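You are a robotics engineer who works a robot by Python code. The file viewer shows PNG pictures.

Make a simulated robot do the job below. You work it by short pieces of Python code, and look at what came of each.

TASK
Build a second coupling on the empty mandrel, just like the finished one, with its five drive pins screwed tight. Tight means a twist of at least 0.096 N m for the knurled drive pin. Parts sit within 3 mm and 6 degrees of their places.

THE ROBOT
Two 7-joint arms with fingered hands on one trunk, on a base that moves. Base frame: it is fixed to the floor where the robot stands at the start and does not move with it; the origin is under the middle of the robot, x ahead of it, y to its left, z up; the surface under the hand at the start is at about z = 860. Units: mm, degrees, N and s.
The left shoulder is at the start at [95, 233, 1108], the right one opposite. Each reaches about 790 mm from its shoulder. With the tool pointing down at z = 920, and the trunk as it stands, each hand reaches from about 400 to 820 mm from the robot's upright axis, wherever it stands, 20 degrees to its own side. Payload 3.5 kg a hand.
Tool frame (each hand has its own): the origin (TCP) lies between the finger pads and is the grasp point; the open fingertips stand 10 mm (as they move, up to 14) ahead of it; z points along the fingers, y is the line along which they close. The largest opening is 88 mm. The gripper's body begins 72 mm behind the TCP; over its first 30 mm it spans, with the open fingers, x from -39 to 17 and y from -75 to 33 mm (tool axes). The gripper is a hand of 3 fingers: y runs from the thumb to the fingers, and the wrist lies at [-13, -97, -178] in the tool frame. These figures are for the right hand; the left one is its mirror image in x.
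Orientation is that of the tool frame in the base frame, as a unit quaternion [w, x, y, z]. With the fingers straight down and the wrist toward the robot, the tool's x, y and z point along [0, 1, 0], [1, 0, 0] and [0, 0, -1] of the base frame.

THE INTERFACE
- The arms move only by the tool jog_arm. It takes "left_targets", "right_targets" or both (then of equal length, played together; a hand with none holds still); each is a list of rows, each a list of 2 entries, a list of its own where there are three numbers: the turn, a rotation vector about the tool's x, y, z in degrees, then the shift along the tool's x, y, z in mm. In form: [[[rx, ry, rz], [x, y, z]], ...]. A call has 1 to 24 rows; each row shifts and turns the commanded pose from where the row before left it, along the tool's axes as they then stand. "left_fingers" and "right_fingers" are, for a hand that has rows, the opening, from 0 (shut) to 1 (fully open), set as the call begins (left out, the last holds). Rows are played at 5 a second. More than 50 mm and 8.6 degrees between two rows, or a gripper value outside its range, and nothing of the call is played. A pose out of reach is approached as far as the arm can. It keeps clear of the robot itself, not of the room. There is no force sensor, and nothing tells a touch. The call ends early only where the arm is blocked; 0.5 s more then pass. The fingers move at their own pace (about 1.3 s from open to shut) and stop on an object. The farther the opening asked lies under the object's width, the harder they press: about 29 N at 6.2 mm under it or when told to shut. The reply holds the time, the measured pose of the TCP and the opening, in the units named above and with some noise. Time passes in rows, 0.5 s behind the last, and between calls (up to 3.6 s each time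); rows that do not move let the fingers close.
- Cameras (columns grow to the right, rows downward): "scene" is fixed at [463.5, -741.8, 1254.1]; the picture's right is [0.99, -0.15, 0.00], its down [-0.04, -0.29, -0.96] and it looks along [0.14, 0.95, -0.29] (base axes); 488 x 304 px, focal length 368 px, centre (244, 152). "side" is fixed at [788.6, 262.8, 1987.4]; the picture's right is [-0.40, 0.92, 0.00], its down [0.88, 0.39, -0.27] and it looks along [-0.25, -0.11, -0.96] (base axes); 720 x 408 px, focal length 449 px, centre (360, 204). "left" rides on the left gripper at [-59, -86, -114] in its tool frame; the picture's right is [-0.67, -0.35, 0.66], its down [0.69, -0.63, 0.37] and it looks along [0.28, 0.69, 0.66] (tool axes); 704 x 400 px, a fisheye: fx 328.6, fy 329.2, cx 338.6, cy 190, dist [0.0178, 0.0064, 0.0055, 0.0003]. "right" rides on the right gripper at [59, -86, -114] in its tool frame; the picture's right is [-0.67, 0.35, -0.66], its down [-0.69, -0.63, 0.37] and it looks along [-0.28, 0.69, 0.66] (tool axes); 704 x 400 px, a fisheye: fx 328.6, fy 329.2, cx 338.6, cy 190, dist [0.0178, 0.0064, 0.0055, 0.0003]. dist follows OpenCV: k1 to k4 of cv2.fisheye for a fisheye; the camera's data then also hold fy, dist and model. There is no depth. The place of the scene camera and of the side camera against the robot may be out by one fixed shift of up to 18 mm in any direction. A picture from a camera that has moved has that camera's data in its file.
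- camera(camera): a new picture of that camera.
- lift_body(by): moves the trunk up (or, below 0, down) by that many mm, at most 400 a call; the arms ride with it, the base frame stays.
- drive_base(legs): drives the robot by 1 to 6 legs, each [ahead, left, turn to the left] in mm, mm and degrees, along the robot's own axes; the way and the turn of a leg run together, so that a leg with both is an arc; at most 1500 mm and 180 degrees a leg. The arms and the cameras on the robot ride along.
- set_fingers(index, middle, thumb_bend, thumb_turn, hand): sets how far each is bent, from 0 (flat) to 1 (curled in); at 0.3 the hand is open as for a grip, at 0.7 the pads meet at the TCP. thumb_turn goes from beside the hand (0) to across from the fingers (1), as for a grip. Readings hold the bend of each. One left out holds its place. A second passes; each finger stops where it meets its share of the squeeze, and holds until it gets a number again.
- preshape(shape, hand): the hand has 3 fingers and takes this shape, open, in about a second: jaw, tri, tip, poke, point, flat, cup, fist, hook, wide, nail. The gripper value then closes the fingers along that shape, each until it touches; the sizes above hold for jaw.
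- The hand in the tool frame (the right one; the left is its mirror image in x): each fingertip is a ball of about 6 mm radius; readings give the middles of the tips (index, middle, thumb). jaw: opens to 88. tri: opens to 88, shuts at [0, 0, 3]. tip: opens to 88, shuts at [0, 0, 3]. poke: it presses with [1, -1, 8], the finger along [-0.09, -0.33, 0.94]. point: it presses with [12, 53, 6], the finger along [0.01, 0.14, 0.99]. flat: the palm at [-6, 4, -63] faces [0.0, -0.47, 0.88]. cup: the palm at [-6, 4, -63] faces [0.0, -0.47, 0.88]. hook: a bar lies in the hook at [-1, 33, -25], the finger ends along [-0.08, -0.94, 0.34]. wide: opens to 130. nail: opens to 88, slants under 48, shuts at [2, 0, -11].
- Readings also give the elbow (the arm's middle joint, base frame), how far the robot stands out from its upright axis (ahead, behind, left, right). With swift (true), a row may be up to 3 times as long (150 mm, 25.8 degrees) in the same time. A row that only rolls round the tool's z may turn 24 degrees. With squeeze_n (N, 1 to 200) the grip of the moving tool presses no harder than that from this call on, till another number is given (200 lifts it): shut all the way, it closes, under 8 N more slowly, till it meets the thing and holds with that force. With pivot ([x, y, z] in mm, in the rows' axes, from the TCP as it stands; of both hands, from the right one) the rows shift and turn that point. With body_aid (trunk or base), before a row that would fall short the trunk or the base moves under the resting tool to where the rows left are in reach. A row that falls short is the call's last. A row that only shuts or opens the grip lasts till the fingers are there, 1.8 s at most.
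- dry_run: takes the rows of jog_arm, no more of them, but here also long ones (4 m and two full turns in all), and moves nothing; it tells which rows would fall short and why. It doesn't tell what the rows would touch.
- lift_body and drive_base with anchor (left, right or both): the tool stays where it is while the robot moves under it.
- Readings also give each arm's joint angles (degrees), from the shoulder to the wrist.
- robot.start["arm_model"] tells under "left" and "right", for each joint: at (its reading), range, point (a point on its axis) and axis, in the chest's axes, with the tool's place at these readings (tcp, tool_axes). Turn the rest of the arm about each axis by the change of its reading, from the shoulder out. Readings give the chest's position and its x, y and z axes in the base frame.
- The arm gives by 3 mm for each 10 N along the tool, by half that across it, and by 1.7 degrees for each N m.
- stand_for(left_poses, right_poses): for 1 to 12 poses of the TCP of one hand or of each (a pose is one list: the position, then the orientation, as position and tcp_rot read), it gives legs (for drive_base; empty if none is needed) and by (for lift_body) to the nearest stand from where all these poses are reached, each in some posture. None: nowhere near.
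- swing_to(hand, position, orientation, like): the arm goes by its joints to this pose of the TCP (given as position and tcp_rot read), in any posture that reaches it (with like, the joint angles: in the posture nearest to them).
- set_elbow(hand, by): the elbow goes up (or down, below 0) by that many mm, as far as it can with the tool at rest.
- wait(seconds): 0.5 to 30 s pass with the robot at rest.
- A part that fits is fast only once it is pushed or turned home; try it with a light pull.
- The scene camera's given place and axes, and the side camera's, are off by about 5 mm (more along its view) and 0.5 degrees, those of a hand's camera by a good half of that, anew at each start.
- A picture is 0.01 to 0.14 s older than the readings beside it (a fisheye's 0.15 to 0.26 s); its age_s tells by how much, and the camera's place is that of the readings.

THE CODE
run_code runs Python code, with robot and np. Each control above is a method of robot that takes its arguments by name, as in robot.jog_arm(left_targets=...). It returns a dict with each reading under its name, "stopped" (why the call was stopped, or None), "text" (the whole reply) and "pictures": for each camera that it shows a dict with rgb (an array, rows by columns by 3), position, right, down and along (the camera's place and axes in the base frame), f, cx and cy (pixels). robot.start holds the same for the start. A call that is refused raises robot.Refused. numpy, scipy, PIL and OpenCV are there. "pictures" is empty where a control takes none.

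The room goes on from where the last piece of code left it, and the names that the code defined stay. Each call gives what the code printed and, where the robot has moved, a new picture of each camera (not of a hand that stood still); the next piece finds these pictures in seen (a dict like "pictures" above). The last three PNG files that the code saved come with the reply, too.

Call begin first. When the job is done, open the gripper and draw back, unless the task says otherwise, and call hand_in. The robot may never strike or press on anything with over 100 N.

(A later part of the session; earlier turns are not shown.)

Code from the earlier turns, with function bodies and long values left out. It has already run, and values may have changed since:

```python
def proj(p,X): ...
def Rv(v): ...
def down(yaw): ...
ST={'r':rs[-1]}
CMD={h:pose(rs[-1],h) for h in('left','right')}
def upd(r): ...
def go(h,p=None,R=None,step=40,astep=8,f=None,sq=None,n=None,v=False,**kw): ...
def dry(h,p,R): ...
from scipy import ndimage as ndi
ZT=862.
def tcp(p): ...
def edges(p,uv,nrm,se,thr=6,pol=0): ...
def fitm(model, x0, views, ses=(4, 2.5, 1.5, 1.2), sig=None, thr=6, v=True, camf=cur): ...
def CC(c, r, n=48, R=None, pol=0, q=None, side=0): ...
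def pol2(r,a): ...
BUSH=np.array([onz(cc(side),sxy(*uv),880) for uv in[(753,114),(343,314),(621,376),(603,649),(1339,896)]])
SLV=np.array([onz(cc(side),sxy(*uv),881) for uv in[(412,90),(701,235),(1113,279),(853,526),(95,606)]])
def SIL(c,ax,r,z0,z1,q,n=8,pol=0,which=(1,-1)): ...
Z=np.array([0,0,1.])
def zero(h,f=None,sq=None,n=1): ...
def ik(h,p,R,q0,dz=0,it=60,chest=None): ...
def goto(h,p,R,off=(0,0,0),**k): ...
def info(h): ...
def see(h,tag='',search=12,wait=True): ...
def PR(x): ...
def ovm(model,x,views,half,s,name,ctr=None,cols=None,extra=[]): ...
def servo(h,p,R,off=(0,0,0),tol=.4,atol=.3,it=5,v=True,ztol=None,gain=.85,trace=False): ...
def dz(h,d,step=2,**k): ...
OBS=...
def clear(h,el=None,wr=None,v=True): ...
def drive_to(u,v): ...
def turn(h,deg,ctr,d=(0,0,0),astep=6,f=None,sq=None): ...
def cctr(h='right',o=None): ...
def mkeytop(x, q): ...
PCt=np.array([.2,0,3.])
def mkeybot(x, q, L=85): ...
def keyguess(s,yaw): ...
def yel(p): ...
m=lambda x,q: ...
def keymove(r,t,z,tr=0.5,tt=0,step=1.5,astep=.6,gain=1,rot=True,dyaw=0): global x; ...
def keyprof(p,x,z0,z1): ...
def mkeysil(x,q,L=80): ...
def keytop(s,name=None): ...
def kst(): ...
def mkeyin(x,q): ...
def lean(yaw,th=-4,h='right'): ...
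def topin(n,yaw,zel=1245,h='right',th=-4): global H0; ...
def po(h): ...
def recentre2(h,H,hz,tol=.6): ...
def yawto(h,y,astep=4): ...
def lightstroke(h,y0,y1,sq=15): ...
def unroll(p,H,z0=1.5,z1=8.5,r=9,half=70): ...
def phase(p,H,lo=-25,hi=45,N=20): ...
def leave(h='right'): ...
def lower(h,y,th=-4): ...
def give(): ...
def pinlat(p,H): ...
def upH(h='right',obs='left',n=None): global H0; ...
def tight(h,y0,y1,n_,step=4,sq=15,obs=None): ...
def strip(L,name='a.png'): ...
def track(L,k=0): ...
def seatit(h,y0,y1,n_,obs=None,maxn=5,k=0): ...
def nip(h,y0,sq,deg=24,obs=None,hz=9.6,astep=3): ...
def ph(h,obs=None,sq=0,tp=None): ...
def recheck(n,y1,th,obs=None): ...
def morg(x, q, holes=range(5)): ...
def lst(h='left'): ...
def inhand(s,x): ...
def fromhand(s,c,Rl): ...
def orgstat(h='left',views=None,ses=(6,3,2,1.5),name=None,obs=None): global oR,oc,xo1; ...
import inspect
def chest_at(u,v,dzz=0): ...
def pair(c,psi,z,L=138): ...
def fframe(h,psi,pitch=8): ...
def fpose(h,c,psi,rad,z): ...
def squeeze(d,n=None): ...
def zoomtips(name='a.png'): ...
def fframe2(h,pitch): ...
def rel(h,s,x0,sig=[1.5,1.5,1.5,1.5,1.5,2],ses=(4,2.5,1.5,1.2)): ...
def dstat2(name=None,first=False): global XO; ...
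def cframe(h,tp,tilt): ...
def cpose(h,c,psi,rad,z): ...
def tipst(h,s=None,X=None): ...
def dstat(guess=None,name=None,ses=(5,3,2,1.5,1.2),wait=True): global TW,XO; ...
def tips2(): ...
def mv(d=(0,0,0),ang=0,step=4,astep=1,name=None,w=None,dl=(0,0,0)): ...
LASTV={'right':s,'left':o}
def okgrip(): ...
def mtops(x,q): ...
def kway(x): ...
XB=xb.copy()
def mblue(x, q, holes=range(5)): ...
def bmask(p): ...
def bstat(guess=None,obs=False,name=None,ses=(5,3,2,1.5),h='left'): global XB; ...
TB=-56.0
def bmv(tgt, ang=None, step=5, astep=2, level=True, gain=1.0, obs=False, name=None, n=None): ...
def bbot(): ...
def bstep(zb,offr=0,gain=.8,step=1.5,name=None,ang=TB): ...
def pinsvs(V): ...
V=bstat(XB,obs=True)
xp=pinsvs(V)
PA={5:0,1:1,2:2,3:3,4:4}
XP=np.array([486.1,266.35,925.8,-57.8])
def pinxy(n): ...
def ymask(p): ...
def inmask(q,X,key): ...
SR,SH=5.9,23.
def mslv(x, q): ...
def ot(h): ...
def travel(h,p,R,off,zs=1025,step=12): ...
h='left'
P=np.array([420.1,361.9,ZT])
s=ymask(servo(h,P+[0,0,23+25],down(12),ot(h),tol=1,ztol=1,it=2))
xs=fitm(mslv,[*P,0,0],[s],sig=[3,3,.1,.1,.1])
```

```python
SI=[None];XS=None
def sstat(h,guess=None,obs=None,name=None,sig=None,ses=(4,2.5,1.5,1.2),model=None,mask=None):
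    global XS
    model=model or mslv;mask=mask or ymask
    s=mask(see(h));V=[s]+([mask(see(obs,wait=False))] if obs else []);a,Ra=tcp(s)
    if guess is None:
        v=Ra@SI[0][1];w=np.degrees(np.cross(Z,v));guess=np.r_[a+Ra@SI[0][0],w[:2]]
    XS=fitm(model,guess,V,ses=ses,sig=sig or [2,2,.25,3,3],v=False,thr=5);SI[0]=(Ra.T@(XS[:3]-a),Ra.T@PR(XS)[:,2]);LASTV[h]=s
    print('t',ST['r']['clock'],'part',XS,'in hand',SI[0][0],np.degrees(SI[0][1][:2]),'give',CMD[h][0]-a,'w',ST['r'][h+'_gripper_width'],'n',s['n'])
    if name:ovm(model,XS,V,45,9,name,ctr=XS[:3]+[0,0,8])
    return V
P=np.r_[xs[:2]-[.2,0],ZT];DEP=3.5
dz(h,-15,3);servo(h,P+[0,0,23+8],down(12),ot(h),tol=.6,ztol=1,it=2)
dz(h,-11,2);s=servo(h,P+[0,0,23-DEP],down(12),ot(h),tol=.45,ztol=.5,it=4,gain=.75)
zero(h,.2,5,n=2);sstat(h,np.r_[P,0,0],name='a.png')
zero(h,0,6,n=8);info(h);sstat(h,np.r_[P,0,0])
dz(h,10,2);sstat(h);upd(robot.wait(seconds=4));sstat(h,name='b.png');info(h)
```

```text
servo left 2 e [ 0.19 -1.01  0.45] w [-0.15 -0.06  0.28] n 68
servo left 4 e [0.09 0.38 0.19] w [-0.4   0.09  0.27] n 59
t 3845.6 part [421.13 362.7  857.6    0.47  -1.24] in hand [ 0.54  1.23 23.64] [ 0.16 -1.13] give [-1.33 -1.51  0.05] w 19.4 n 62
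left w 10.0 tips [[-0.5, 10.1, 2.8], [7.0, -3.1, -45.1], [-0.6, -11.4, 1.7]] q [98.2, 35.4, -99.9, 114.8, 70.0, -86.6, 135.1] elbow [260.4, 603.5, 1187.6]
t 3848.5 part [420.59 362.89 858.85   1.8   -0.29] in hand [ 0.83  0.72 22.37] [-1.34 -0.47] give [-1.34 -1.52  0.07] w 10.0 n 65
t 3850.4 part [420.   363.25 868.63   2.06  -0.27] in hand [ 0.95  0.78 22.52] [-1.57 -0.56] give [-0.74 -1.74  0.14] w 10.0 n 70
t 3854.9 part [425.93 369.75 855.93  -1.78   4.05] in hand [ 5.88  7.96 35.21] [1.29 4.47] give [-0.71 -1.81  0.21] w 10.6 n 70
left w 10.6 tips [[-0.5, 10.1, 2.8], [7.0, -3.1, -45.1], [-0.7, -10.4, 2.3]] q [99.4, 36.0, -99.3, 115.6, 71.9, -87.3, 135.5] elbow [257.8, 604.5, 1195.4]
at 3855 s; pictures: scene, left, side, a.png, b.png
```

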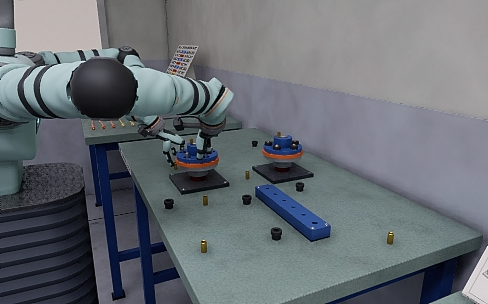

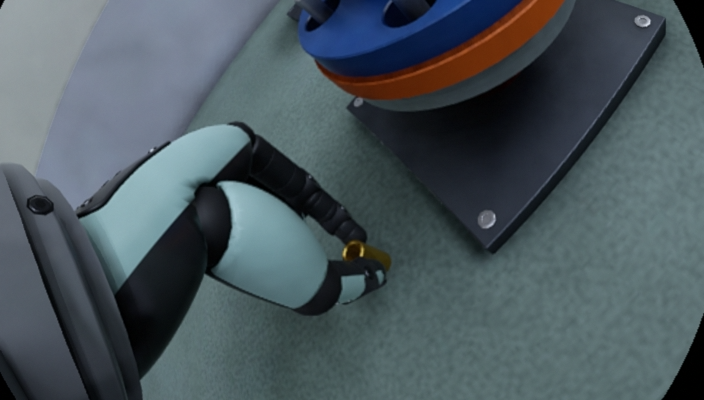

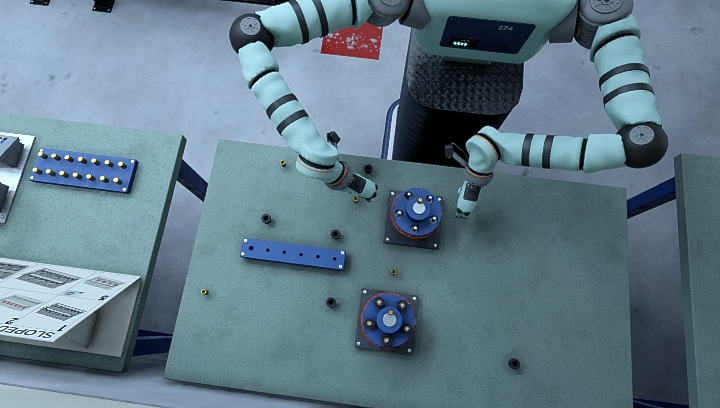

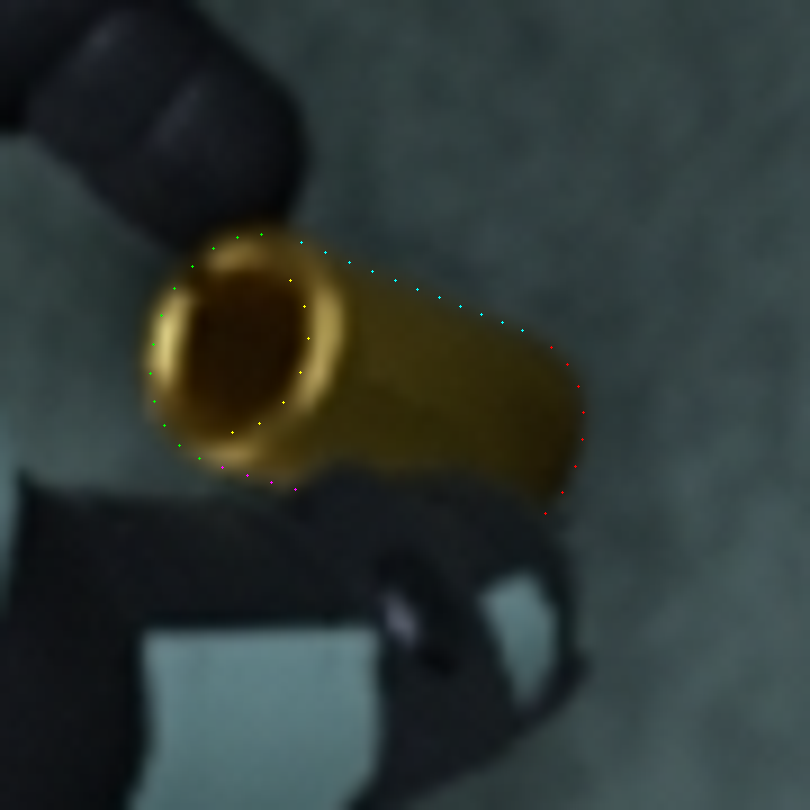

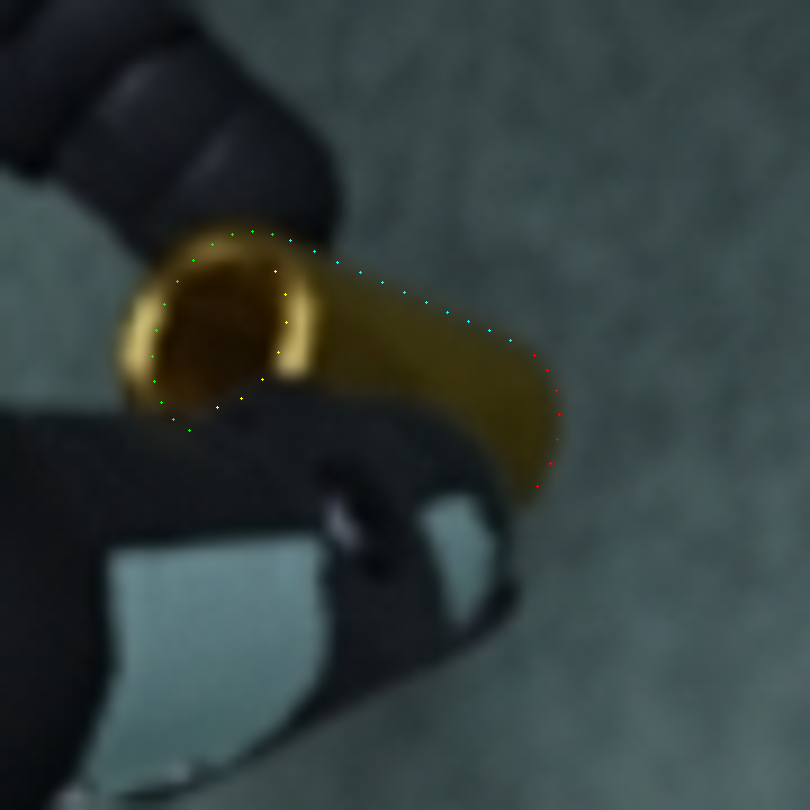

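```python
def ysl(p):
    p=ymask(p);q=yel(p);q['raw']=p['rgb'];return q
def mslv(x,q):   # bottom centre, tilt (yellow-contrast picture)
    R=PR(x);c=np.array(x[:3]);ax=R[:,2]
    m=[CC(c+.3*ax,SR-.1,24,R,q=q,side=1,pol=-1),CC(c+(SH-.3)*ax,SR-.1,24,R,q=q,side=-1,pol=-1),CC(c+SH*ax,4.3,16,R,q=q,pol=1)]+SIL(c,ax,SR,1.5,21.5,q,11,pol=-1)
    out=[]
    for X,T_,pl,vis in m:
        vis=vis&inmask(q,X,'ym')
        for Cc,rr in q.get('occ',[]):
            d=q['position']-X;L=np.linalg.norm(d,axis=1);d=d/L[:,None];t=np.clip(((Cc-X)*d).sum(1),0,L);vis=vis&~((np.linalg.norm(X+t[:,None]*d-Cc,axis=1)<rr)&(t>1))
        out.append((X,T_,pl,vis))
    return out
def occl(h,s):
    a,Ra=tcp(s);tp=np.array(ST['r'][h+'_fingertips']);o=[]
    for k,sg in((0,1),(2,-1)):
        for dd,rr in(([0,0,2],6.8),([0,3*sg,-4],7.2),([0,7*sg,-11],8.5),([0,12*sg,-19],9)):o.append((a+Ra@(tp[k]+dd),rr))
    return o
def fitfix(model,x0,V,free,**k):
    x0=np.array(x0,float);free=np.array(free);sig=np.array(k.pop('sig'),float)[free]
    def full(y):x=x0.copy();x[free]=y;return x
    return full(fitm(lambda y,q:model(full(y),q),x0[free],V,sig=sig,**k))
def sstat(h,guess=None,obs=None,name=None,ses=(4,2.5,1.5,1.2),model=None,mask=None,fixz=None,v=False,half=40):
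    global XS
    model=model or mslv;mask=mask or ysl
    s=see(h);V=[s]+([see(obs,wait=False)] if obs else []);a,Ra=tcp(s);oc_=occl(h,s)
    V=[mask(p) for p in V]
    for p in V:p['occ']=oc_
    if guess is None:
        vv=Ra@SI[0][1];w=np.degrees(np.cross(Z,vv));guess=np.r_[a+Ra@SI[0][0],w[:2]]
    fixz=(obs is None) if fixz is None else fixz
    XS=fitfix(model,guess,V,[0,1,3,4] if fixz else [0,1,2,3,4],ses=ses,sig=[2,2,.6,2,2],v=v,thr=4);SI[0]=(Ra.T@(XS[:3]-a),Ra.T@PR(XS)[:,2]);LASTV[h]=s
    print('t',ST['r']['clock'],'part',XS,'in hand',SI[0][0],np.degrees(SI[0][1][:2]),'give',CMD[h][0]-a,'w',ST['r'][h+'_gripper_width'],'n',s['n'])
    if name:
        W_=[dict(p,rgb=p.get('raw',p['rgb'])) for p in V];ovm(model,XS,W_,half,360//half,name,ctr=XS[:3]+[0,0,6])
    return V
SI[0]=(np.array([.9,.78,22.4]),np.array([-.02,0,-1.]))
sstat(h,v=True,name='a.png');sstat(h,v=True)
Q=pinxy(4)
travel(h,Q+[0,0,962+22.4-3+22],down(-40),ot(h),zs=1025);clear(h)
V=sstat(h,obs='right',name='b.png',v=True)
```

```text
fit [419.64 363.55   1.2    0.32] n 31 med 0.08 sd [0.14 0.1  0.35 0.49]
t 3855.4 part [419.64 363.55 868.68   1.2    0.32] in hand [ 1.26  0.53 22.4 ] [-0.84  0.2 ] give [-0.71 -1.8   0.22] w 10.6 n 71
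fit [419.64 363.51   1.06   0.34] n 31 med 0.07 sd [0.14 0.1  0.37 0.48]
t 3855.9 part [419.64 363.51 868.68   1.06   0.34] in hand [ 1.23  0.51 22.4 ] [-0.7   0.24] give [-0.72 -1.79  0.21] w 10.6 n 72
left elbow [ 274.4  566.7 1208.2] clear [(143, 'cam', 'key'), (152, 'cam', 'hubpins'), (153, 'cam', 'blue'), (157, 'cam', 'mandrel')]
fit [460.05 234.1  985.08   1.01   0.98] n 68 med 0.17 sd [0.11 0.09 0.08 0.35 0.44]
t 3863.9 part [460.05 234.1  985.08   1.01   0.98] in hand [ 0.94 -0.02 21.92] [-0.1   1.52] give [-1.32 -0.64 -0.59] w 10.4 n 156
at 3864 s; pictures: scene, left, side, a.png, b.png
```

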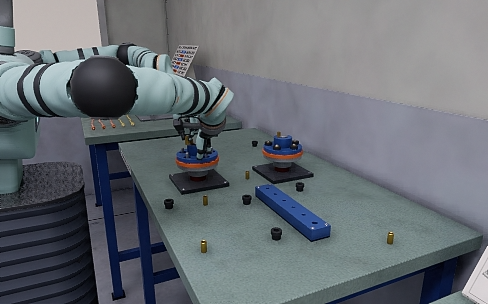

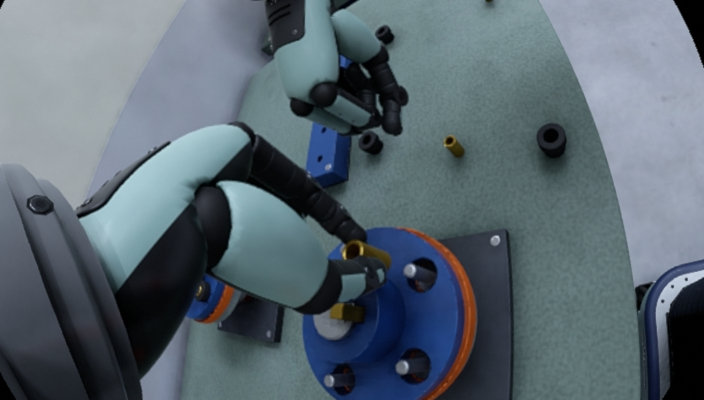

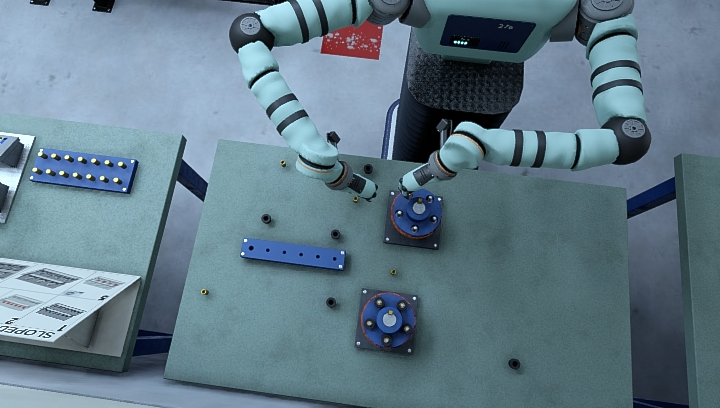

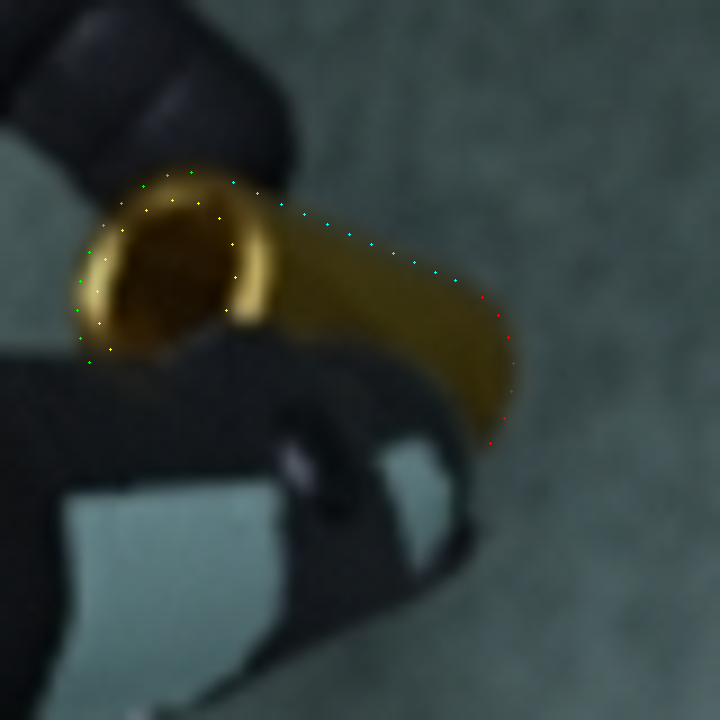

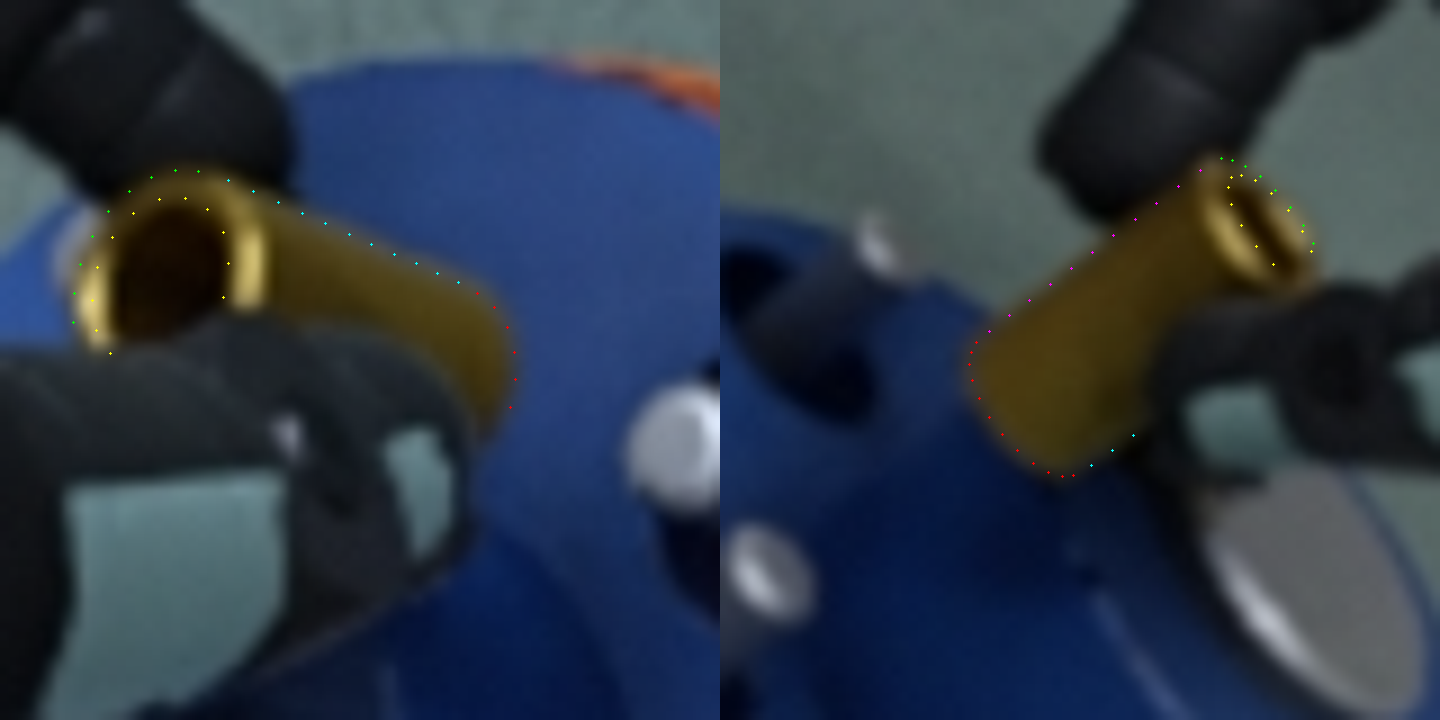

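```python
def raw(V): 
    out=[]
    for p in V:
        q=dict(p,rgb=p.get('raw',p['rgb']));q.pop('fl',None);out.append(q)
    return out
def mpin1(x,q):
    b=np.array([x[0],x[1],925.8]);return [CC(b+35.8*Z,3.55,14,q=q,side=-1)]+SIL(b,Z,4,25,34,q,7)
def pin1fit(V,Q,name=None):
    W_=raw(V);x=fitm(mpin1,Q[:2],W_,ses=(2.5,1.5,1.2),sig=[.6,.6],v=False,thr=5);print('   pin',x,'vs',x-Q[:2])
    if name:ovm(mpin1,x,W_,30,12,name,ctr=np.r_[x,958])
    return np.r_[x,0]
def smove(h,tgt,level=0.,gain=1.,step=2,**k):
    s=LASTV[h];a,Ra=tcp(s);p0,Rc=CMD[h];w=np.array([-XS[3],-XS[4],0])*level;Qm=Rv(w)
    c=XS[:3]+(p0-a);d=np.array(tgt,float)-XS[:3];d[:2]*=gain
    go(h,c+Qm@(p0-c)+d,Qm@Rc,step=step,astep=1.5);return sstat(h,**k)
Qm_=pin1fit(V,Q,'a.png')
V=smove(h,Q+[0,0,968],level=.8,obs='right');Qm_=pin1fit(V,Q)
Q2=(Q+Qm_)/2
for i in range(4):
    e=np.linalg.norm(XS[:2]-Q2[:2])
    if i and e<.35:break
    V=smove(h,Q2+[0,0,965.5-i*.5],gain=.85,obs='right',name='b.png')
print('err',XS[:2]-Q2[:2])
```

```text
pin [457.9  232.48] vs [-0.06 -0.1 ]
t 3866.6 part [459.18 232.73 966.85   0.59   0.21] in hand [ 1.02  0.   21.98] [-0.21  1.62] give [-2.47 -0.65  0.5 ] w 10.4 n 156
   pin [457.76 232.57] vs [-0.21 -0.02]
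t 3867.6 part [457.61 232.41 965.41   0.21   0.24] in hand [ 0.91 -0.06 21.85] [0.1 1.4] give [-2.14 -0.51  0.72] w 10.4 n 154
err [-0.25 -0.17]
at 3868 s; pictures: scene, left, side, a.png, b.png
```

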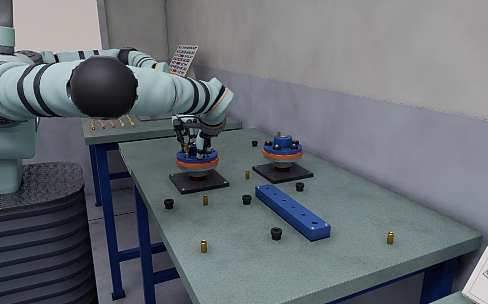

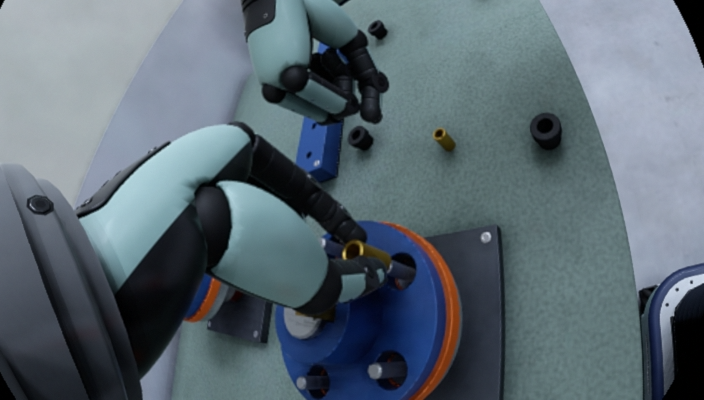

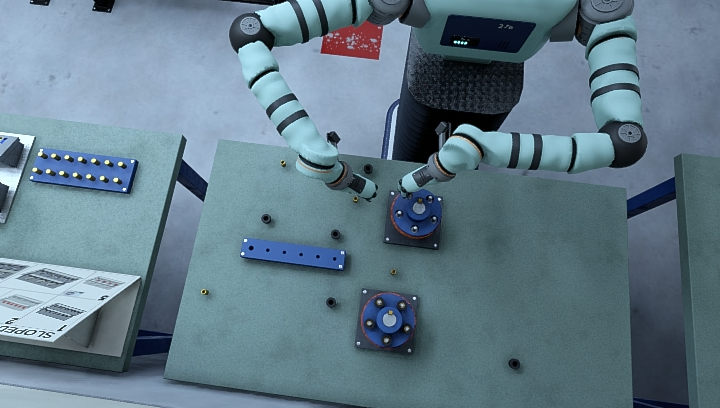

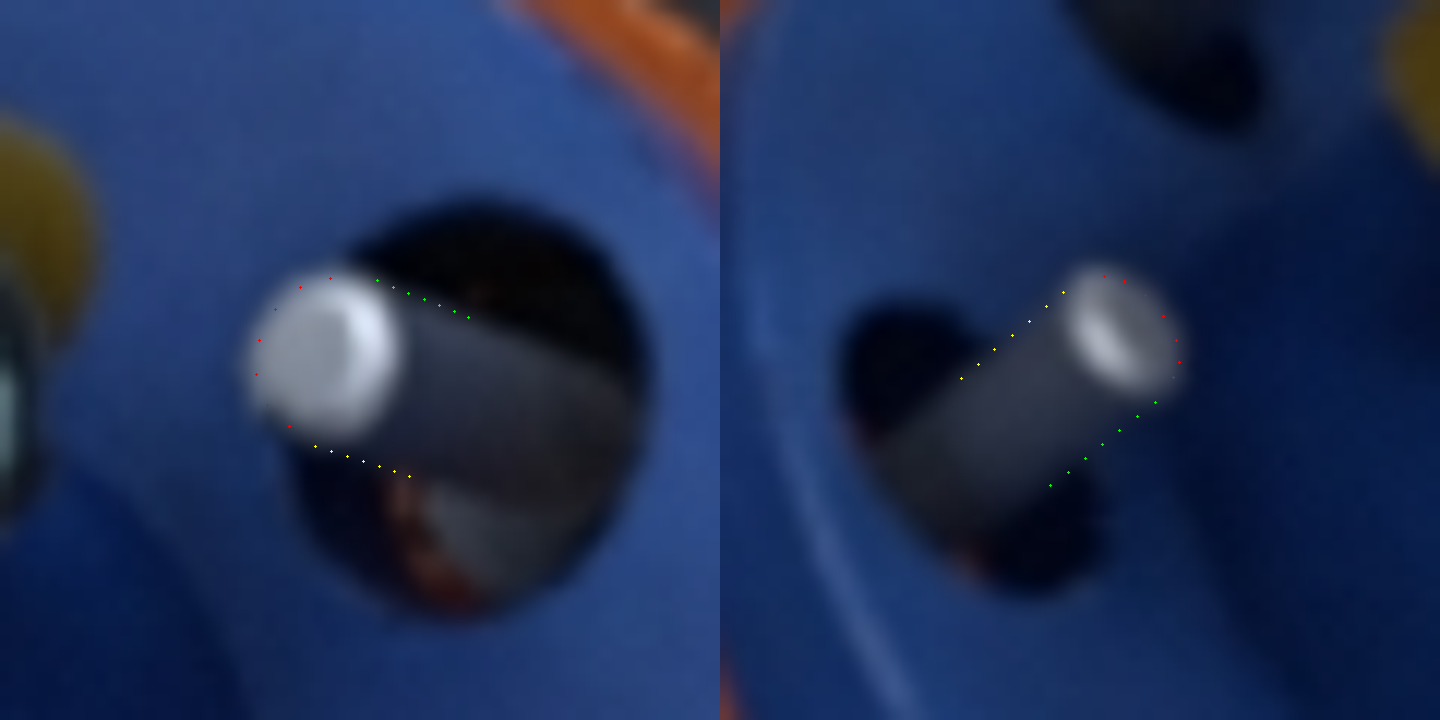

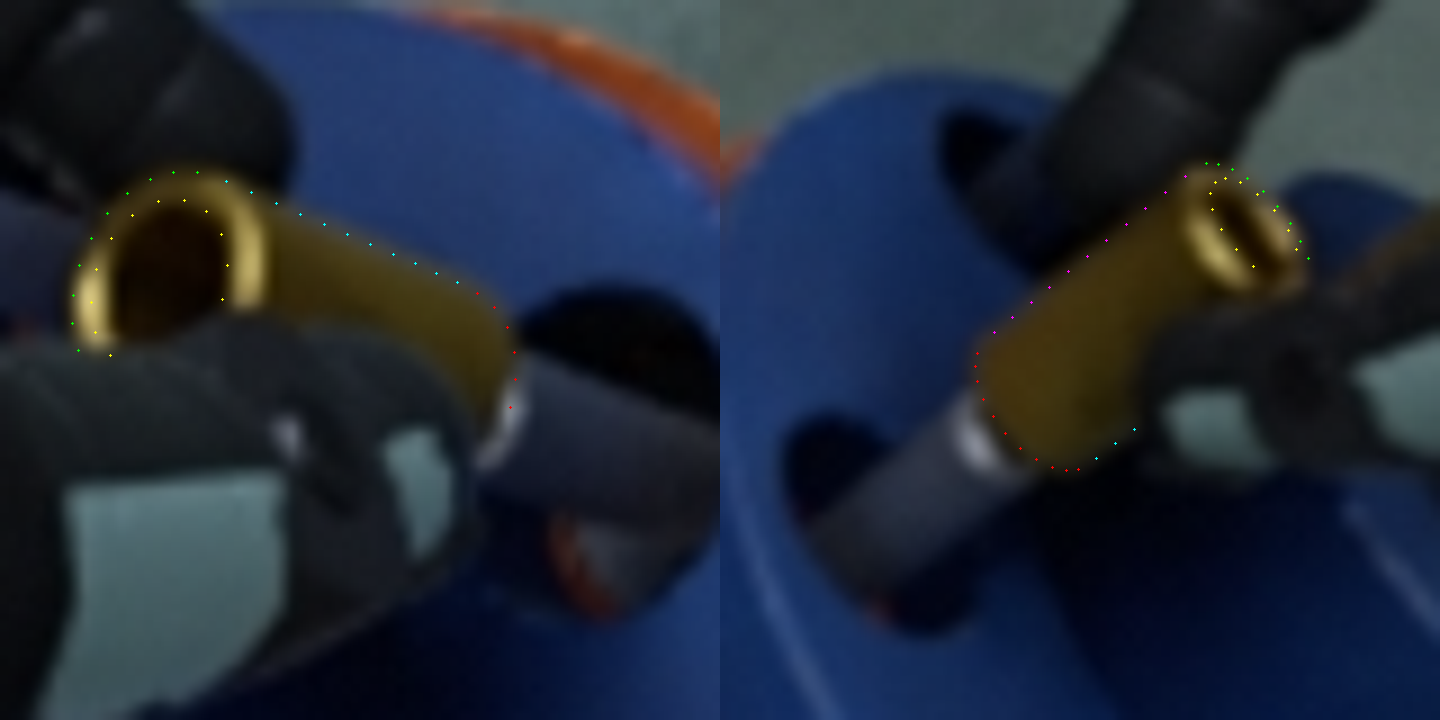

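```python
def slideon(h,Q2,obs,zs=(962,959,955,949,943)):
    for z in zs:
        z0=SI[0][0][2]
        V=smove(h,Q2+[0,0,z],gain=.6 if z>958 else .4,step=1.2 if z>954 else 2,obs=obs,name='b.png')
        if XS[2]-z>1.9 or np.hypot(*XS[3:5])>5 or abs(SI[0][0][2]-z0)>1.3:print('HELD UP');return False
    return True
print(slideon(h,Q2,'right'))
```

```text
t 3869.2 part [457.2  232.64 961.81   0.3    0.36] in hand [ 0.91 -0.09 21.91] [0.1  1.54] give [-1.61 -0.61  0.84] w 10.4 n 152
t 3870.5 part [457.65 232.97 960.73   1.1   -0.5 ] in hand [ 1.33 -0.01 21.88] [-1.06  1.39] give [-1.33 -0.71 -0.86] w 10.4 n 152
t 3872.3 part [458.1  232.79 954.79   1.48  -0.23] in hand [ 1.46 -0.2  21.89] [-1.18  1.84] give [-1.75 -0.47 -0.66] w 10.4 n 152
t 3873.9 part [457.8  232.65 948.97   0.19  -0.51] in hand [ 1.09  0.17 21.75] [-0.37  0.81] give [-1.49 -0.94 -0.48] w 10.4 n 149
t 3875.2 part [457.86 232.65 944.08   0.59  -0.61] in hand [ 1.15  0.21 21.83] [-0.73  0.99] give [-1.46 -0.93 -1.65] w 10.4 n 147
True
at 3875 s; pictures: scene, left, side, b.png
```

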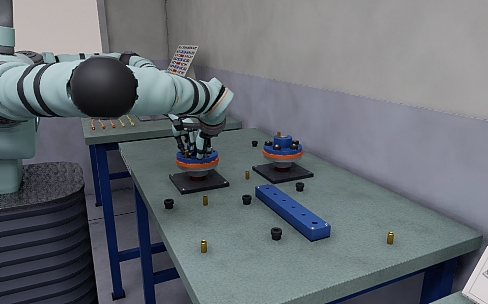

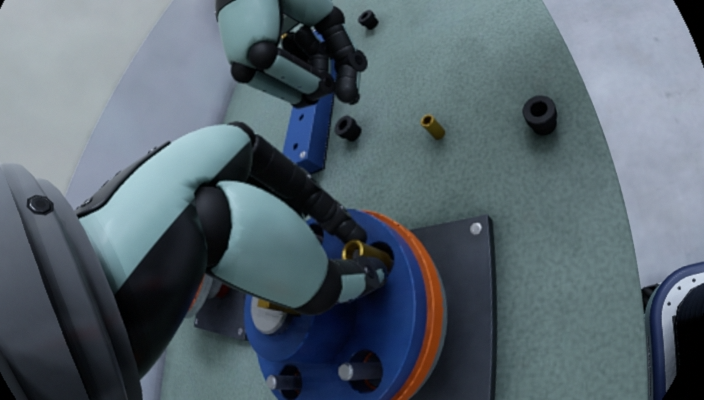

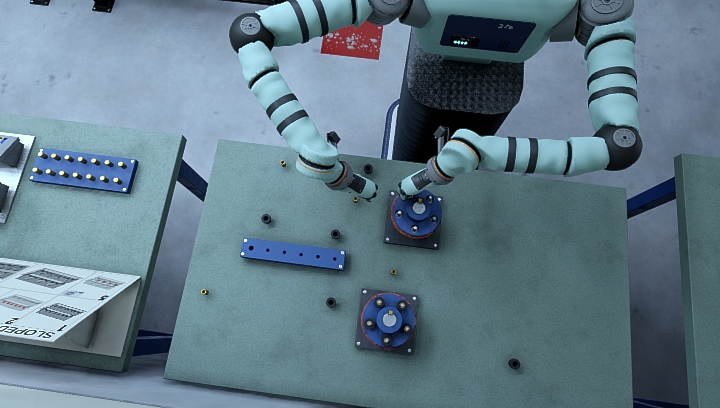

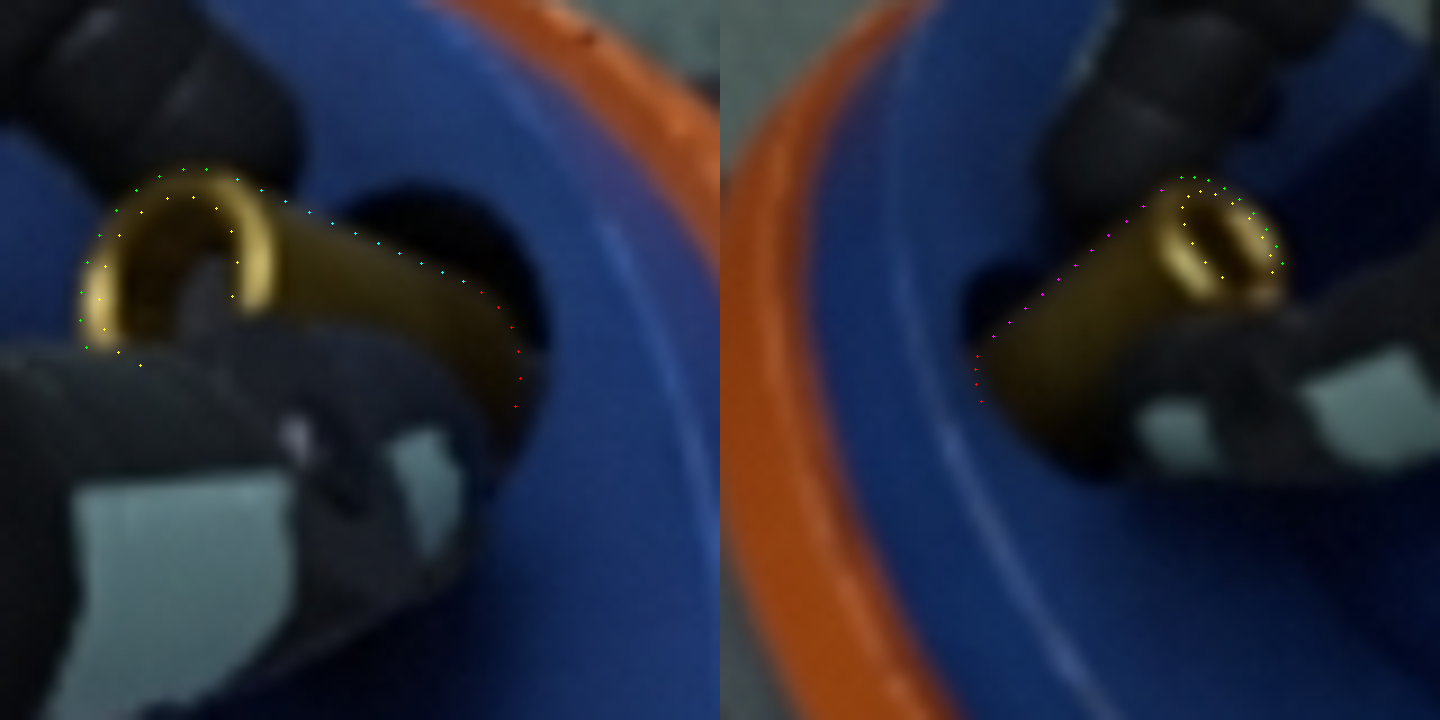

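```python
def mstop(x,q):  # top centre of a seated sleeve
    c=np.array(x[:3]);m=[CC(c-.3*Z,SR-.1,24,q=q,side=-1,pol=-1)]+SIL(c,Z,SR,-8,-1.5,q,6,pol=-1)
    return [(X,T_,pl,vis&inmask(q,X,'ym')) for X,T_,pl,vis in m]
def letgo(h,f=.22,up=(16,40)):
    zero(h,f,5,n=4);dz(h,up[0],2.5);dz(h,up[1],7)
def checksl(Q,hs=('left','right'),name='a.png'):
    V=[ysl(see(k,wait=(i==0))) for i,k in enumerate(hs)];x=fitm(mstop,[*Q[:2],958.8],V,ses=(4,2.5,1.5),sig=[.3,.3,3],thr=4);ovm(mstop,x,raw(V),30,12,name);return x
dz(h,-4.2,1.2);letgo(h);checksl(Q2)
```

```text
fit [457.92 232.54 960.19] n 24 med 0.34 sd [0.11 0.1  1.07]
at 3882 s; pictures: scene, left, side, a.png
```

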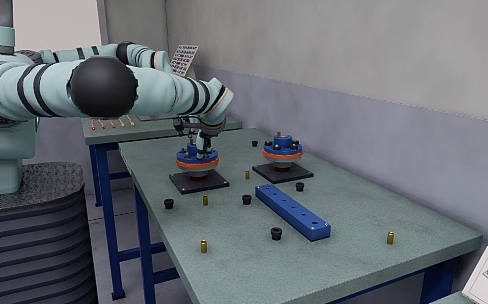

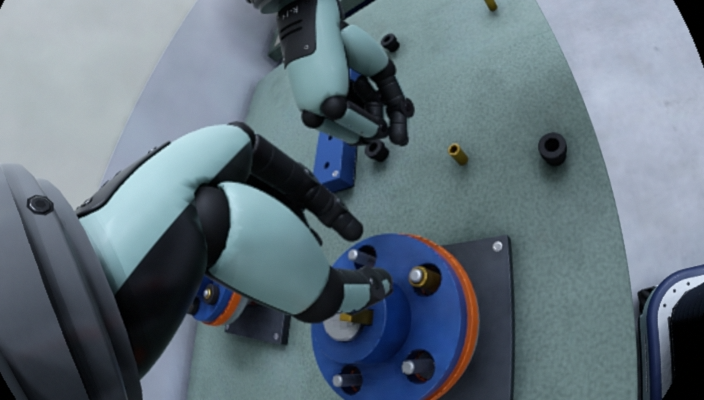

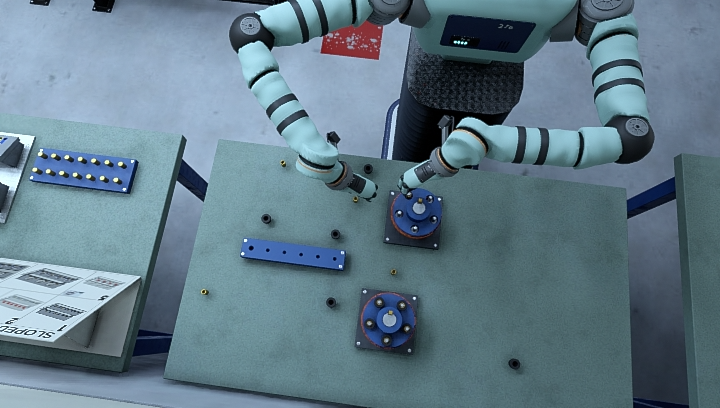

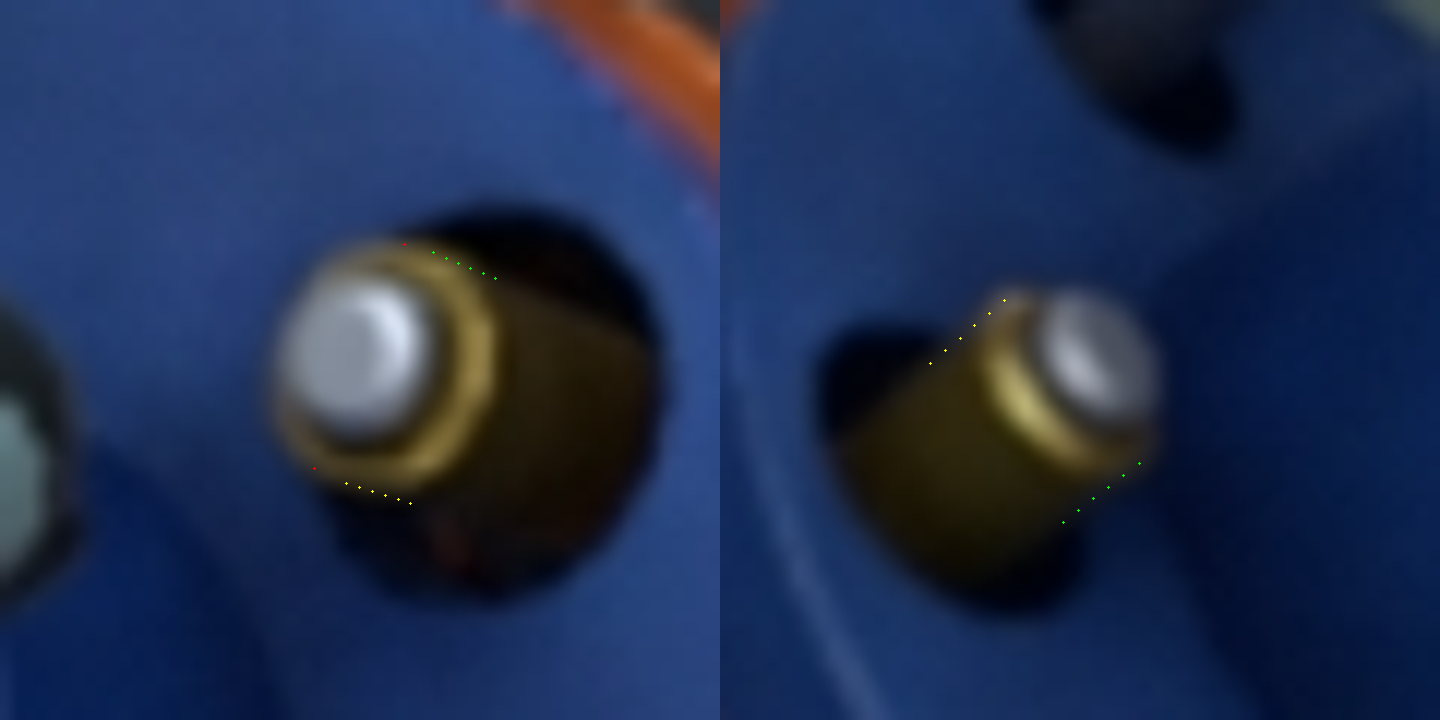

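```python
dz('left',30,10);dz('right',60,10)
drive_to(110,110)
def chk(h,P,yaws,z):
    q=ST['r'][h+'_joint angles'];o_=[]
    for y in yaws:
        q1,mg,el=ik(h,np.r_[P[:2],z],down(y),q);o_.append((y,int(mg),int(q1[5]),int(el[2])))
        if mg>0:q=q1
    print(h,np.round(P[:2]),o_)
chk('left',SLV[3],[-10,-30,-50,-70,-90],878);chk('right',SLV[3],[40,60,80,100],878)
chk('left',pinxy(2),[-30,-4,10],965);chk('left',pinxy(1),[-50,-76,-90],965);chk('left',pinxy(4),[-40],965)
chk('right',SLV[1],[10,30,50,70],878);chk('right',SLV[0],[-20,10,30,50,70],878)
chk('right',pinxy(5),[32],965);chk('right',pinxy(3),[68],965);chk('right',pinxy(1),[85,104],965);chk('right',pinxy(2),[10,-4],965)
for B_ in BUSH[:4]:chk('right',B_,[10,30,50,70],872)
info('left');info('right')
```

```text
None [109.84 112.11] [74.2, 138.3, 16.3] [87.8, 140.9, 1157.4]
left [633. 271.] [(-10, 52, -63, 1116), (-30, 53, -53, 1106), (-50, 51, -56, 1089), (-70, 44, -74, 1069), (-90, 31, -96, 1077)]
right [633. 271.] [(40, 55, -62, 1122), (60, 59, -52, 1112), (80, 60, -54, 1094), (100, 49, -74, 1065)]
left [489. 310.] [(-30, 21, -64, 1174), (-4, 18, -89, 1166), (10, 19, -102, 1168)]
left [529. 277.] [(-50, 38, -59, 1154), (-76, 44, -74, 1117), (-90, 37, -91, 1088)]
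left [458. 233.] [(-40, 19, -67, 1169)]
right [498. 109.] [(10, 7, -115, 1071), (30, 6, -94, 1061), (50, 9, -75, 1063), (70, 14, -62, 1070)]
right [ 484. -107.] [(-20, -1, -96, 1185), (10, -1, -55, 1237), (30, 1, -31, 1250), (50, 8, -11, 1257), (70, 15, -20, 1248)]
right [510. 229.] [(32, 19, -91, 1188)]
right [445. 283.] [(68, 21, -68, 1183)]
right [529. 277.] [(85, 40, -54, 1174), (104, 48, -67, 1133)]
right [489. 310.] [(10, 25, -103, 1226), (-4, 15, -91, 1292)]
right [408. 106.] [(10, -1, -148, 1012), (30, -1, -115, 1027), (50, -1, -85, 1069), (70, -1, -61, 1101)]
right [637. -80.] [(10, 26, -52, 1178), (30, 31, -35, 1182), (50, 38, -30, 1178), (70, 37, -52, 1130)]
right [603. 100.] [(10, 25, -87, 1116), (30, 26, -69, 1113), (50, 30, -52, 1119), (70, 37, -45, 1122)]
right [761. 160.] [(10, 65, -64, 1123), (30, 67, -53, 1111), (50, 60, -52, 1096), (70, 46, -66, 1074)]
left w 18.4 tips [[-1.3, 15.2, 2.7], [7.2, -3.1, -40.1], [0.6, -15.5, 2.9]] q [104.5, 31.1, -75.6, 98.2, 94.7, -66.3, 58.0] elbow [355.0, 483.1, 1230.3]
right w 0.2 tips [[5.3, -4.5, -48.5], [-8.3, -5.7, -48.2], [16.9, 15.6, -15.8]] q [81.5, 84.0, -70.5, 106.6, 140.6, -65.7, -25.0] elbow [426.3, -271.1, 1218.0]
at 3887 s; pictures: scene, right, left, side
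```

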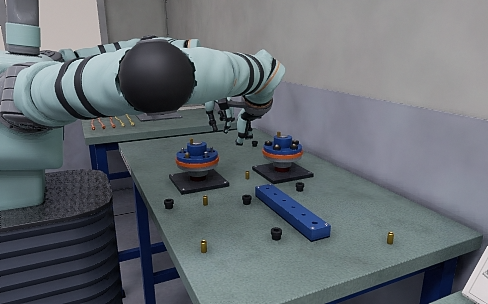

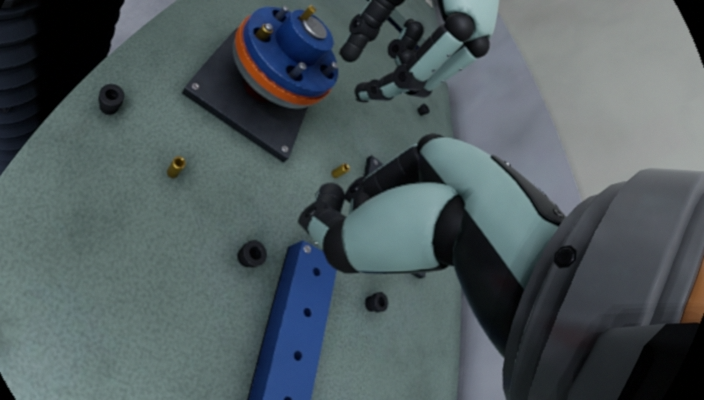

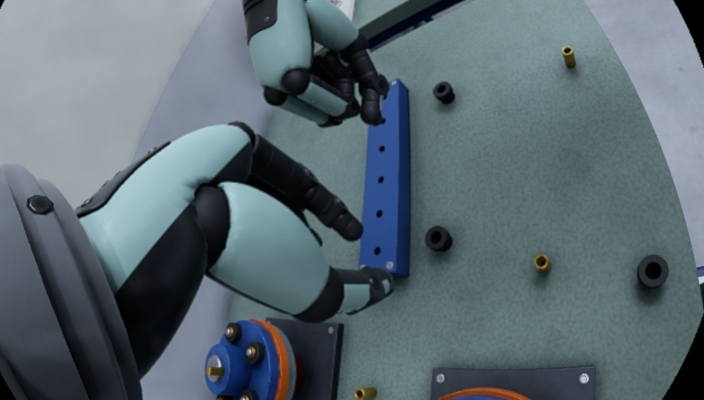

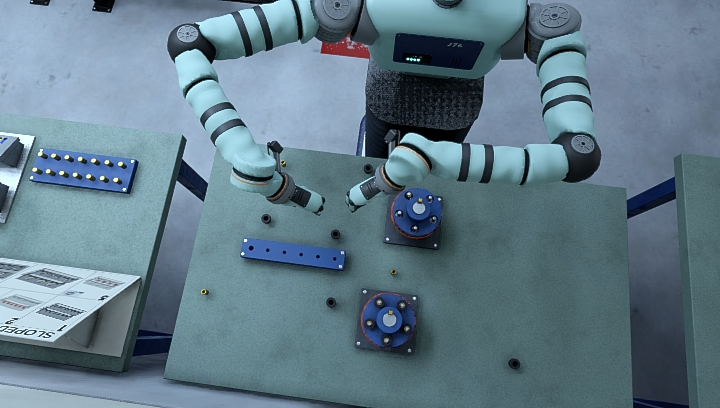

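```python
def observe(h,Q,yaw,z=965,dist=99,lat=44):
    R=down(yaw);p=np.r_[Q[:2],z]-R@np.array([lat if h=='right' else -lat,dist,-5])
    if ST['r'][h+'_shape']!='fist':
        if CMD[h][0][2]<1020:go(h,[*CMD[h][0][:2],1025],step=10)
        upd(robot.preshape(shape='fist',hand=h))
    travel(h,p,R,np.zeros(3),zs=1022);clear(h)
def pickS(h,P,yaw,dep=3.5):
    if ST['r'][h+'_shape']!='tip':
        if CMD[h][0][2]<1020:go(h,[*CMD[h][0][:2],1025],step=10)
        upd(robot.preshape(shape='tip',hand=h))
    zero(h,.33,5,n=3);R=down(yaw);P=np.r_[P[:2],ZT]
    travel(h,P+[0,0,23+45],R,ot(h));clear(h)
    s=servo(h,P+[0,0,23+35],R,ot(h),tol=1.5,ztol=2,it=2);assert s['n']>10 and np.linalg.norm(s['e'])<4
    dz(h,-15,4);s=ysl(see(h))
    xs=fitfix(mslv,[*P,0,0],[s],[0,1],ses=(6,4,2.5,1.5),sig=[3,3,1,1,1],thr=4);assert np.linalg.norm(xs[:2]-P[:2])<2.5;P=np.r_[xs[:2],ZT]
    a,Ra=tcp(s);e=P+[0,0,23+7]-(a+Ra@ot(h));go(h,CMD[h][0]+e,step=3)
    s=servo(h,P+[0,0,23+7],R,ot(h),tol=.8,ztol=1,it=2);assert np.linalg.norm(s['e'][:2])<2
    dz(h,-10,2);s=servo(h,P+[0,0,23-dep],R,ot(h),tol=.45,ztol=.5,it=4,gain=.75);assert np.linalg.norm(s['e'])<1.3
    clear(h)
    zero(h,.2,5,n=2);zero(h,0,6,n=8);sstat(h,np.r_[P,0,0])
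    dz(h,10,2);sstat(h);dz(h,30,5);sstat(h,name='a.png');info(h)
    assert 8<ST['r'][h+'_gripper_width']<13
def placeS(h,n,yaw,obs):
    Q=pinxy(n);travel(h,Q+[0,0,962+22.4-3+22],down(yaw),ot(h),zs=1025);clear(h)
    V=sstat(h,obs=obs);pin1fit(V,Q)
    V=smove(h,Q+[0,0,969],level=.8,obs=obs);Qm_=pin1fit(V,Q);Q2=(Q+Qm_)/2
    for i in range(5):
        e=np.linalg.norm(XS[:2]-Q2[:2])
        if i and e<.35:break
        V=smove(h,Q2+[0,0,965.5-i*.3],gain=.85,obs=obs,name='b.png')
    print('err',XS[:2]-Q2[:2]);return Q2
observe('right',pinxy(1),62,z=975)
pickS('left',SLV[3],-72)
```

```text
STOPPED stopped in row 8 (left hand): the arm was blocked; the commanded pose is now the measured one
Traceback (most recent call last):
  File "code232", line 22, in travel
    goto(h,np.r_[p[:2],zs],R,off,step=step,astep=4)
    ~~~~^^^^^^^^^^^^^^^^^^^^^^^^^^^^^^^^^^^^^^^^^^^
  File "code28", line 17, in goto
    def goto(h,p,R,off=(0,0,0),**k): return go(h,np.array(p,float)-R@np.array(off,float),R,**k)
                                            ~~^^^^^^^^^^^^^^^^^^^^^^^^^^^^^^^^^^^^^^^^^^^^^^^^^
  File "code4", line 42, in go
    r=play(h,mkrows(p0,Ra,p,R,step,astep,n),f,sq,**kw)
  File "code115", line 10, in play
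    print('STOPPED',r['stopped']);sync(h);raise Short(r['stopped'])
                                          ^^^^^^^^^^^^^^^^^^^^^^^^^
Short: stopped in row 8 (left hand): the arm was blocked; the commanded pose is now the measured one
at 3889 s; pictures: scene, right, left, side
```

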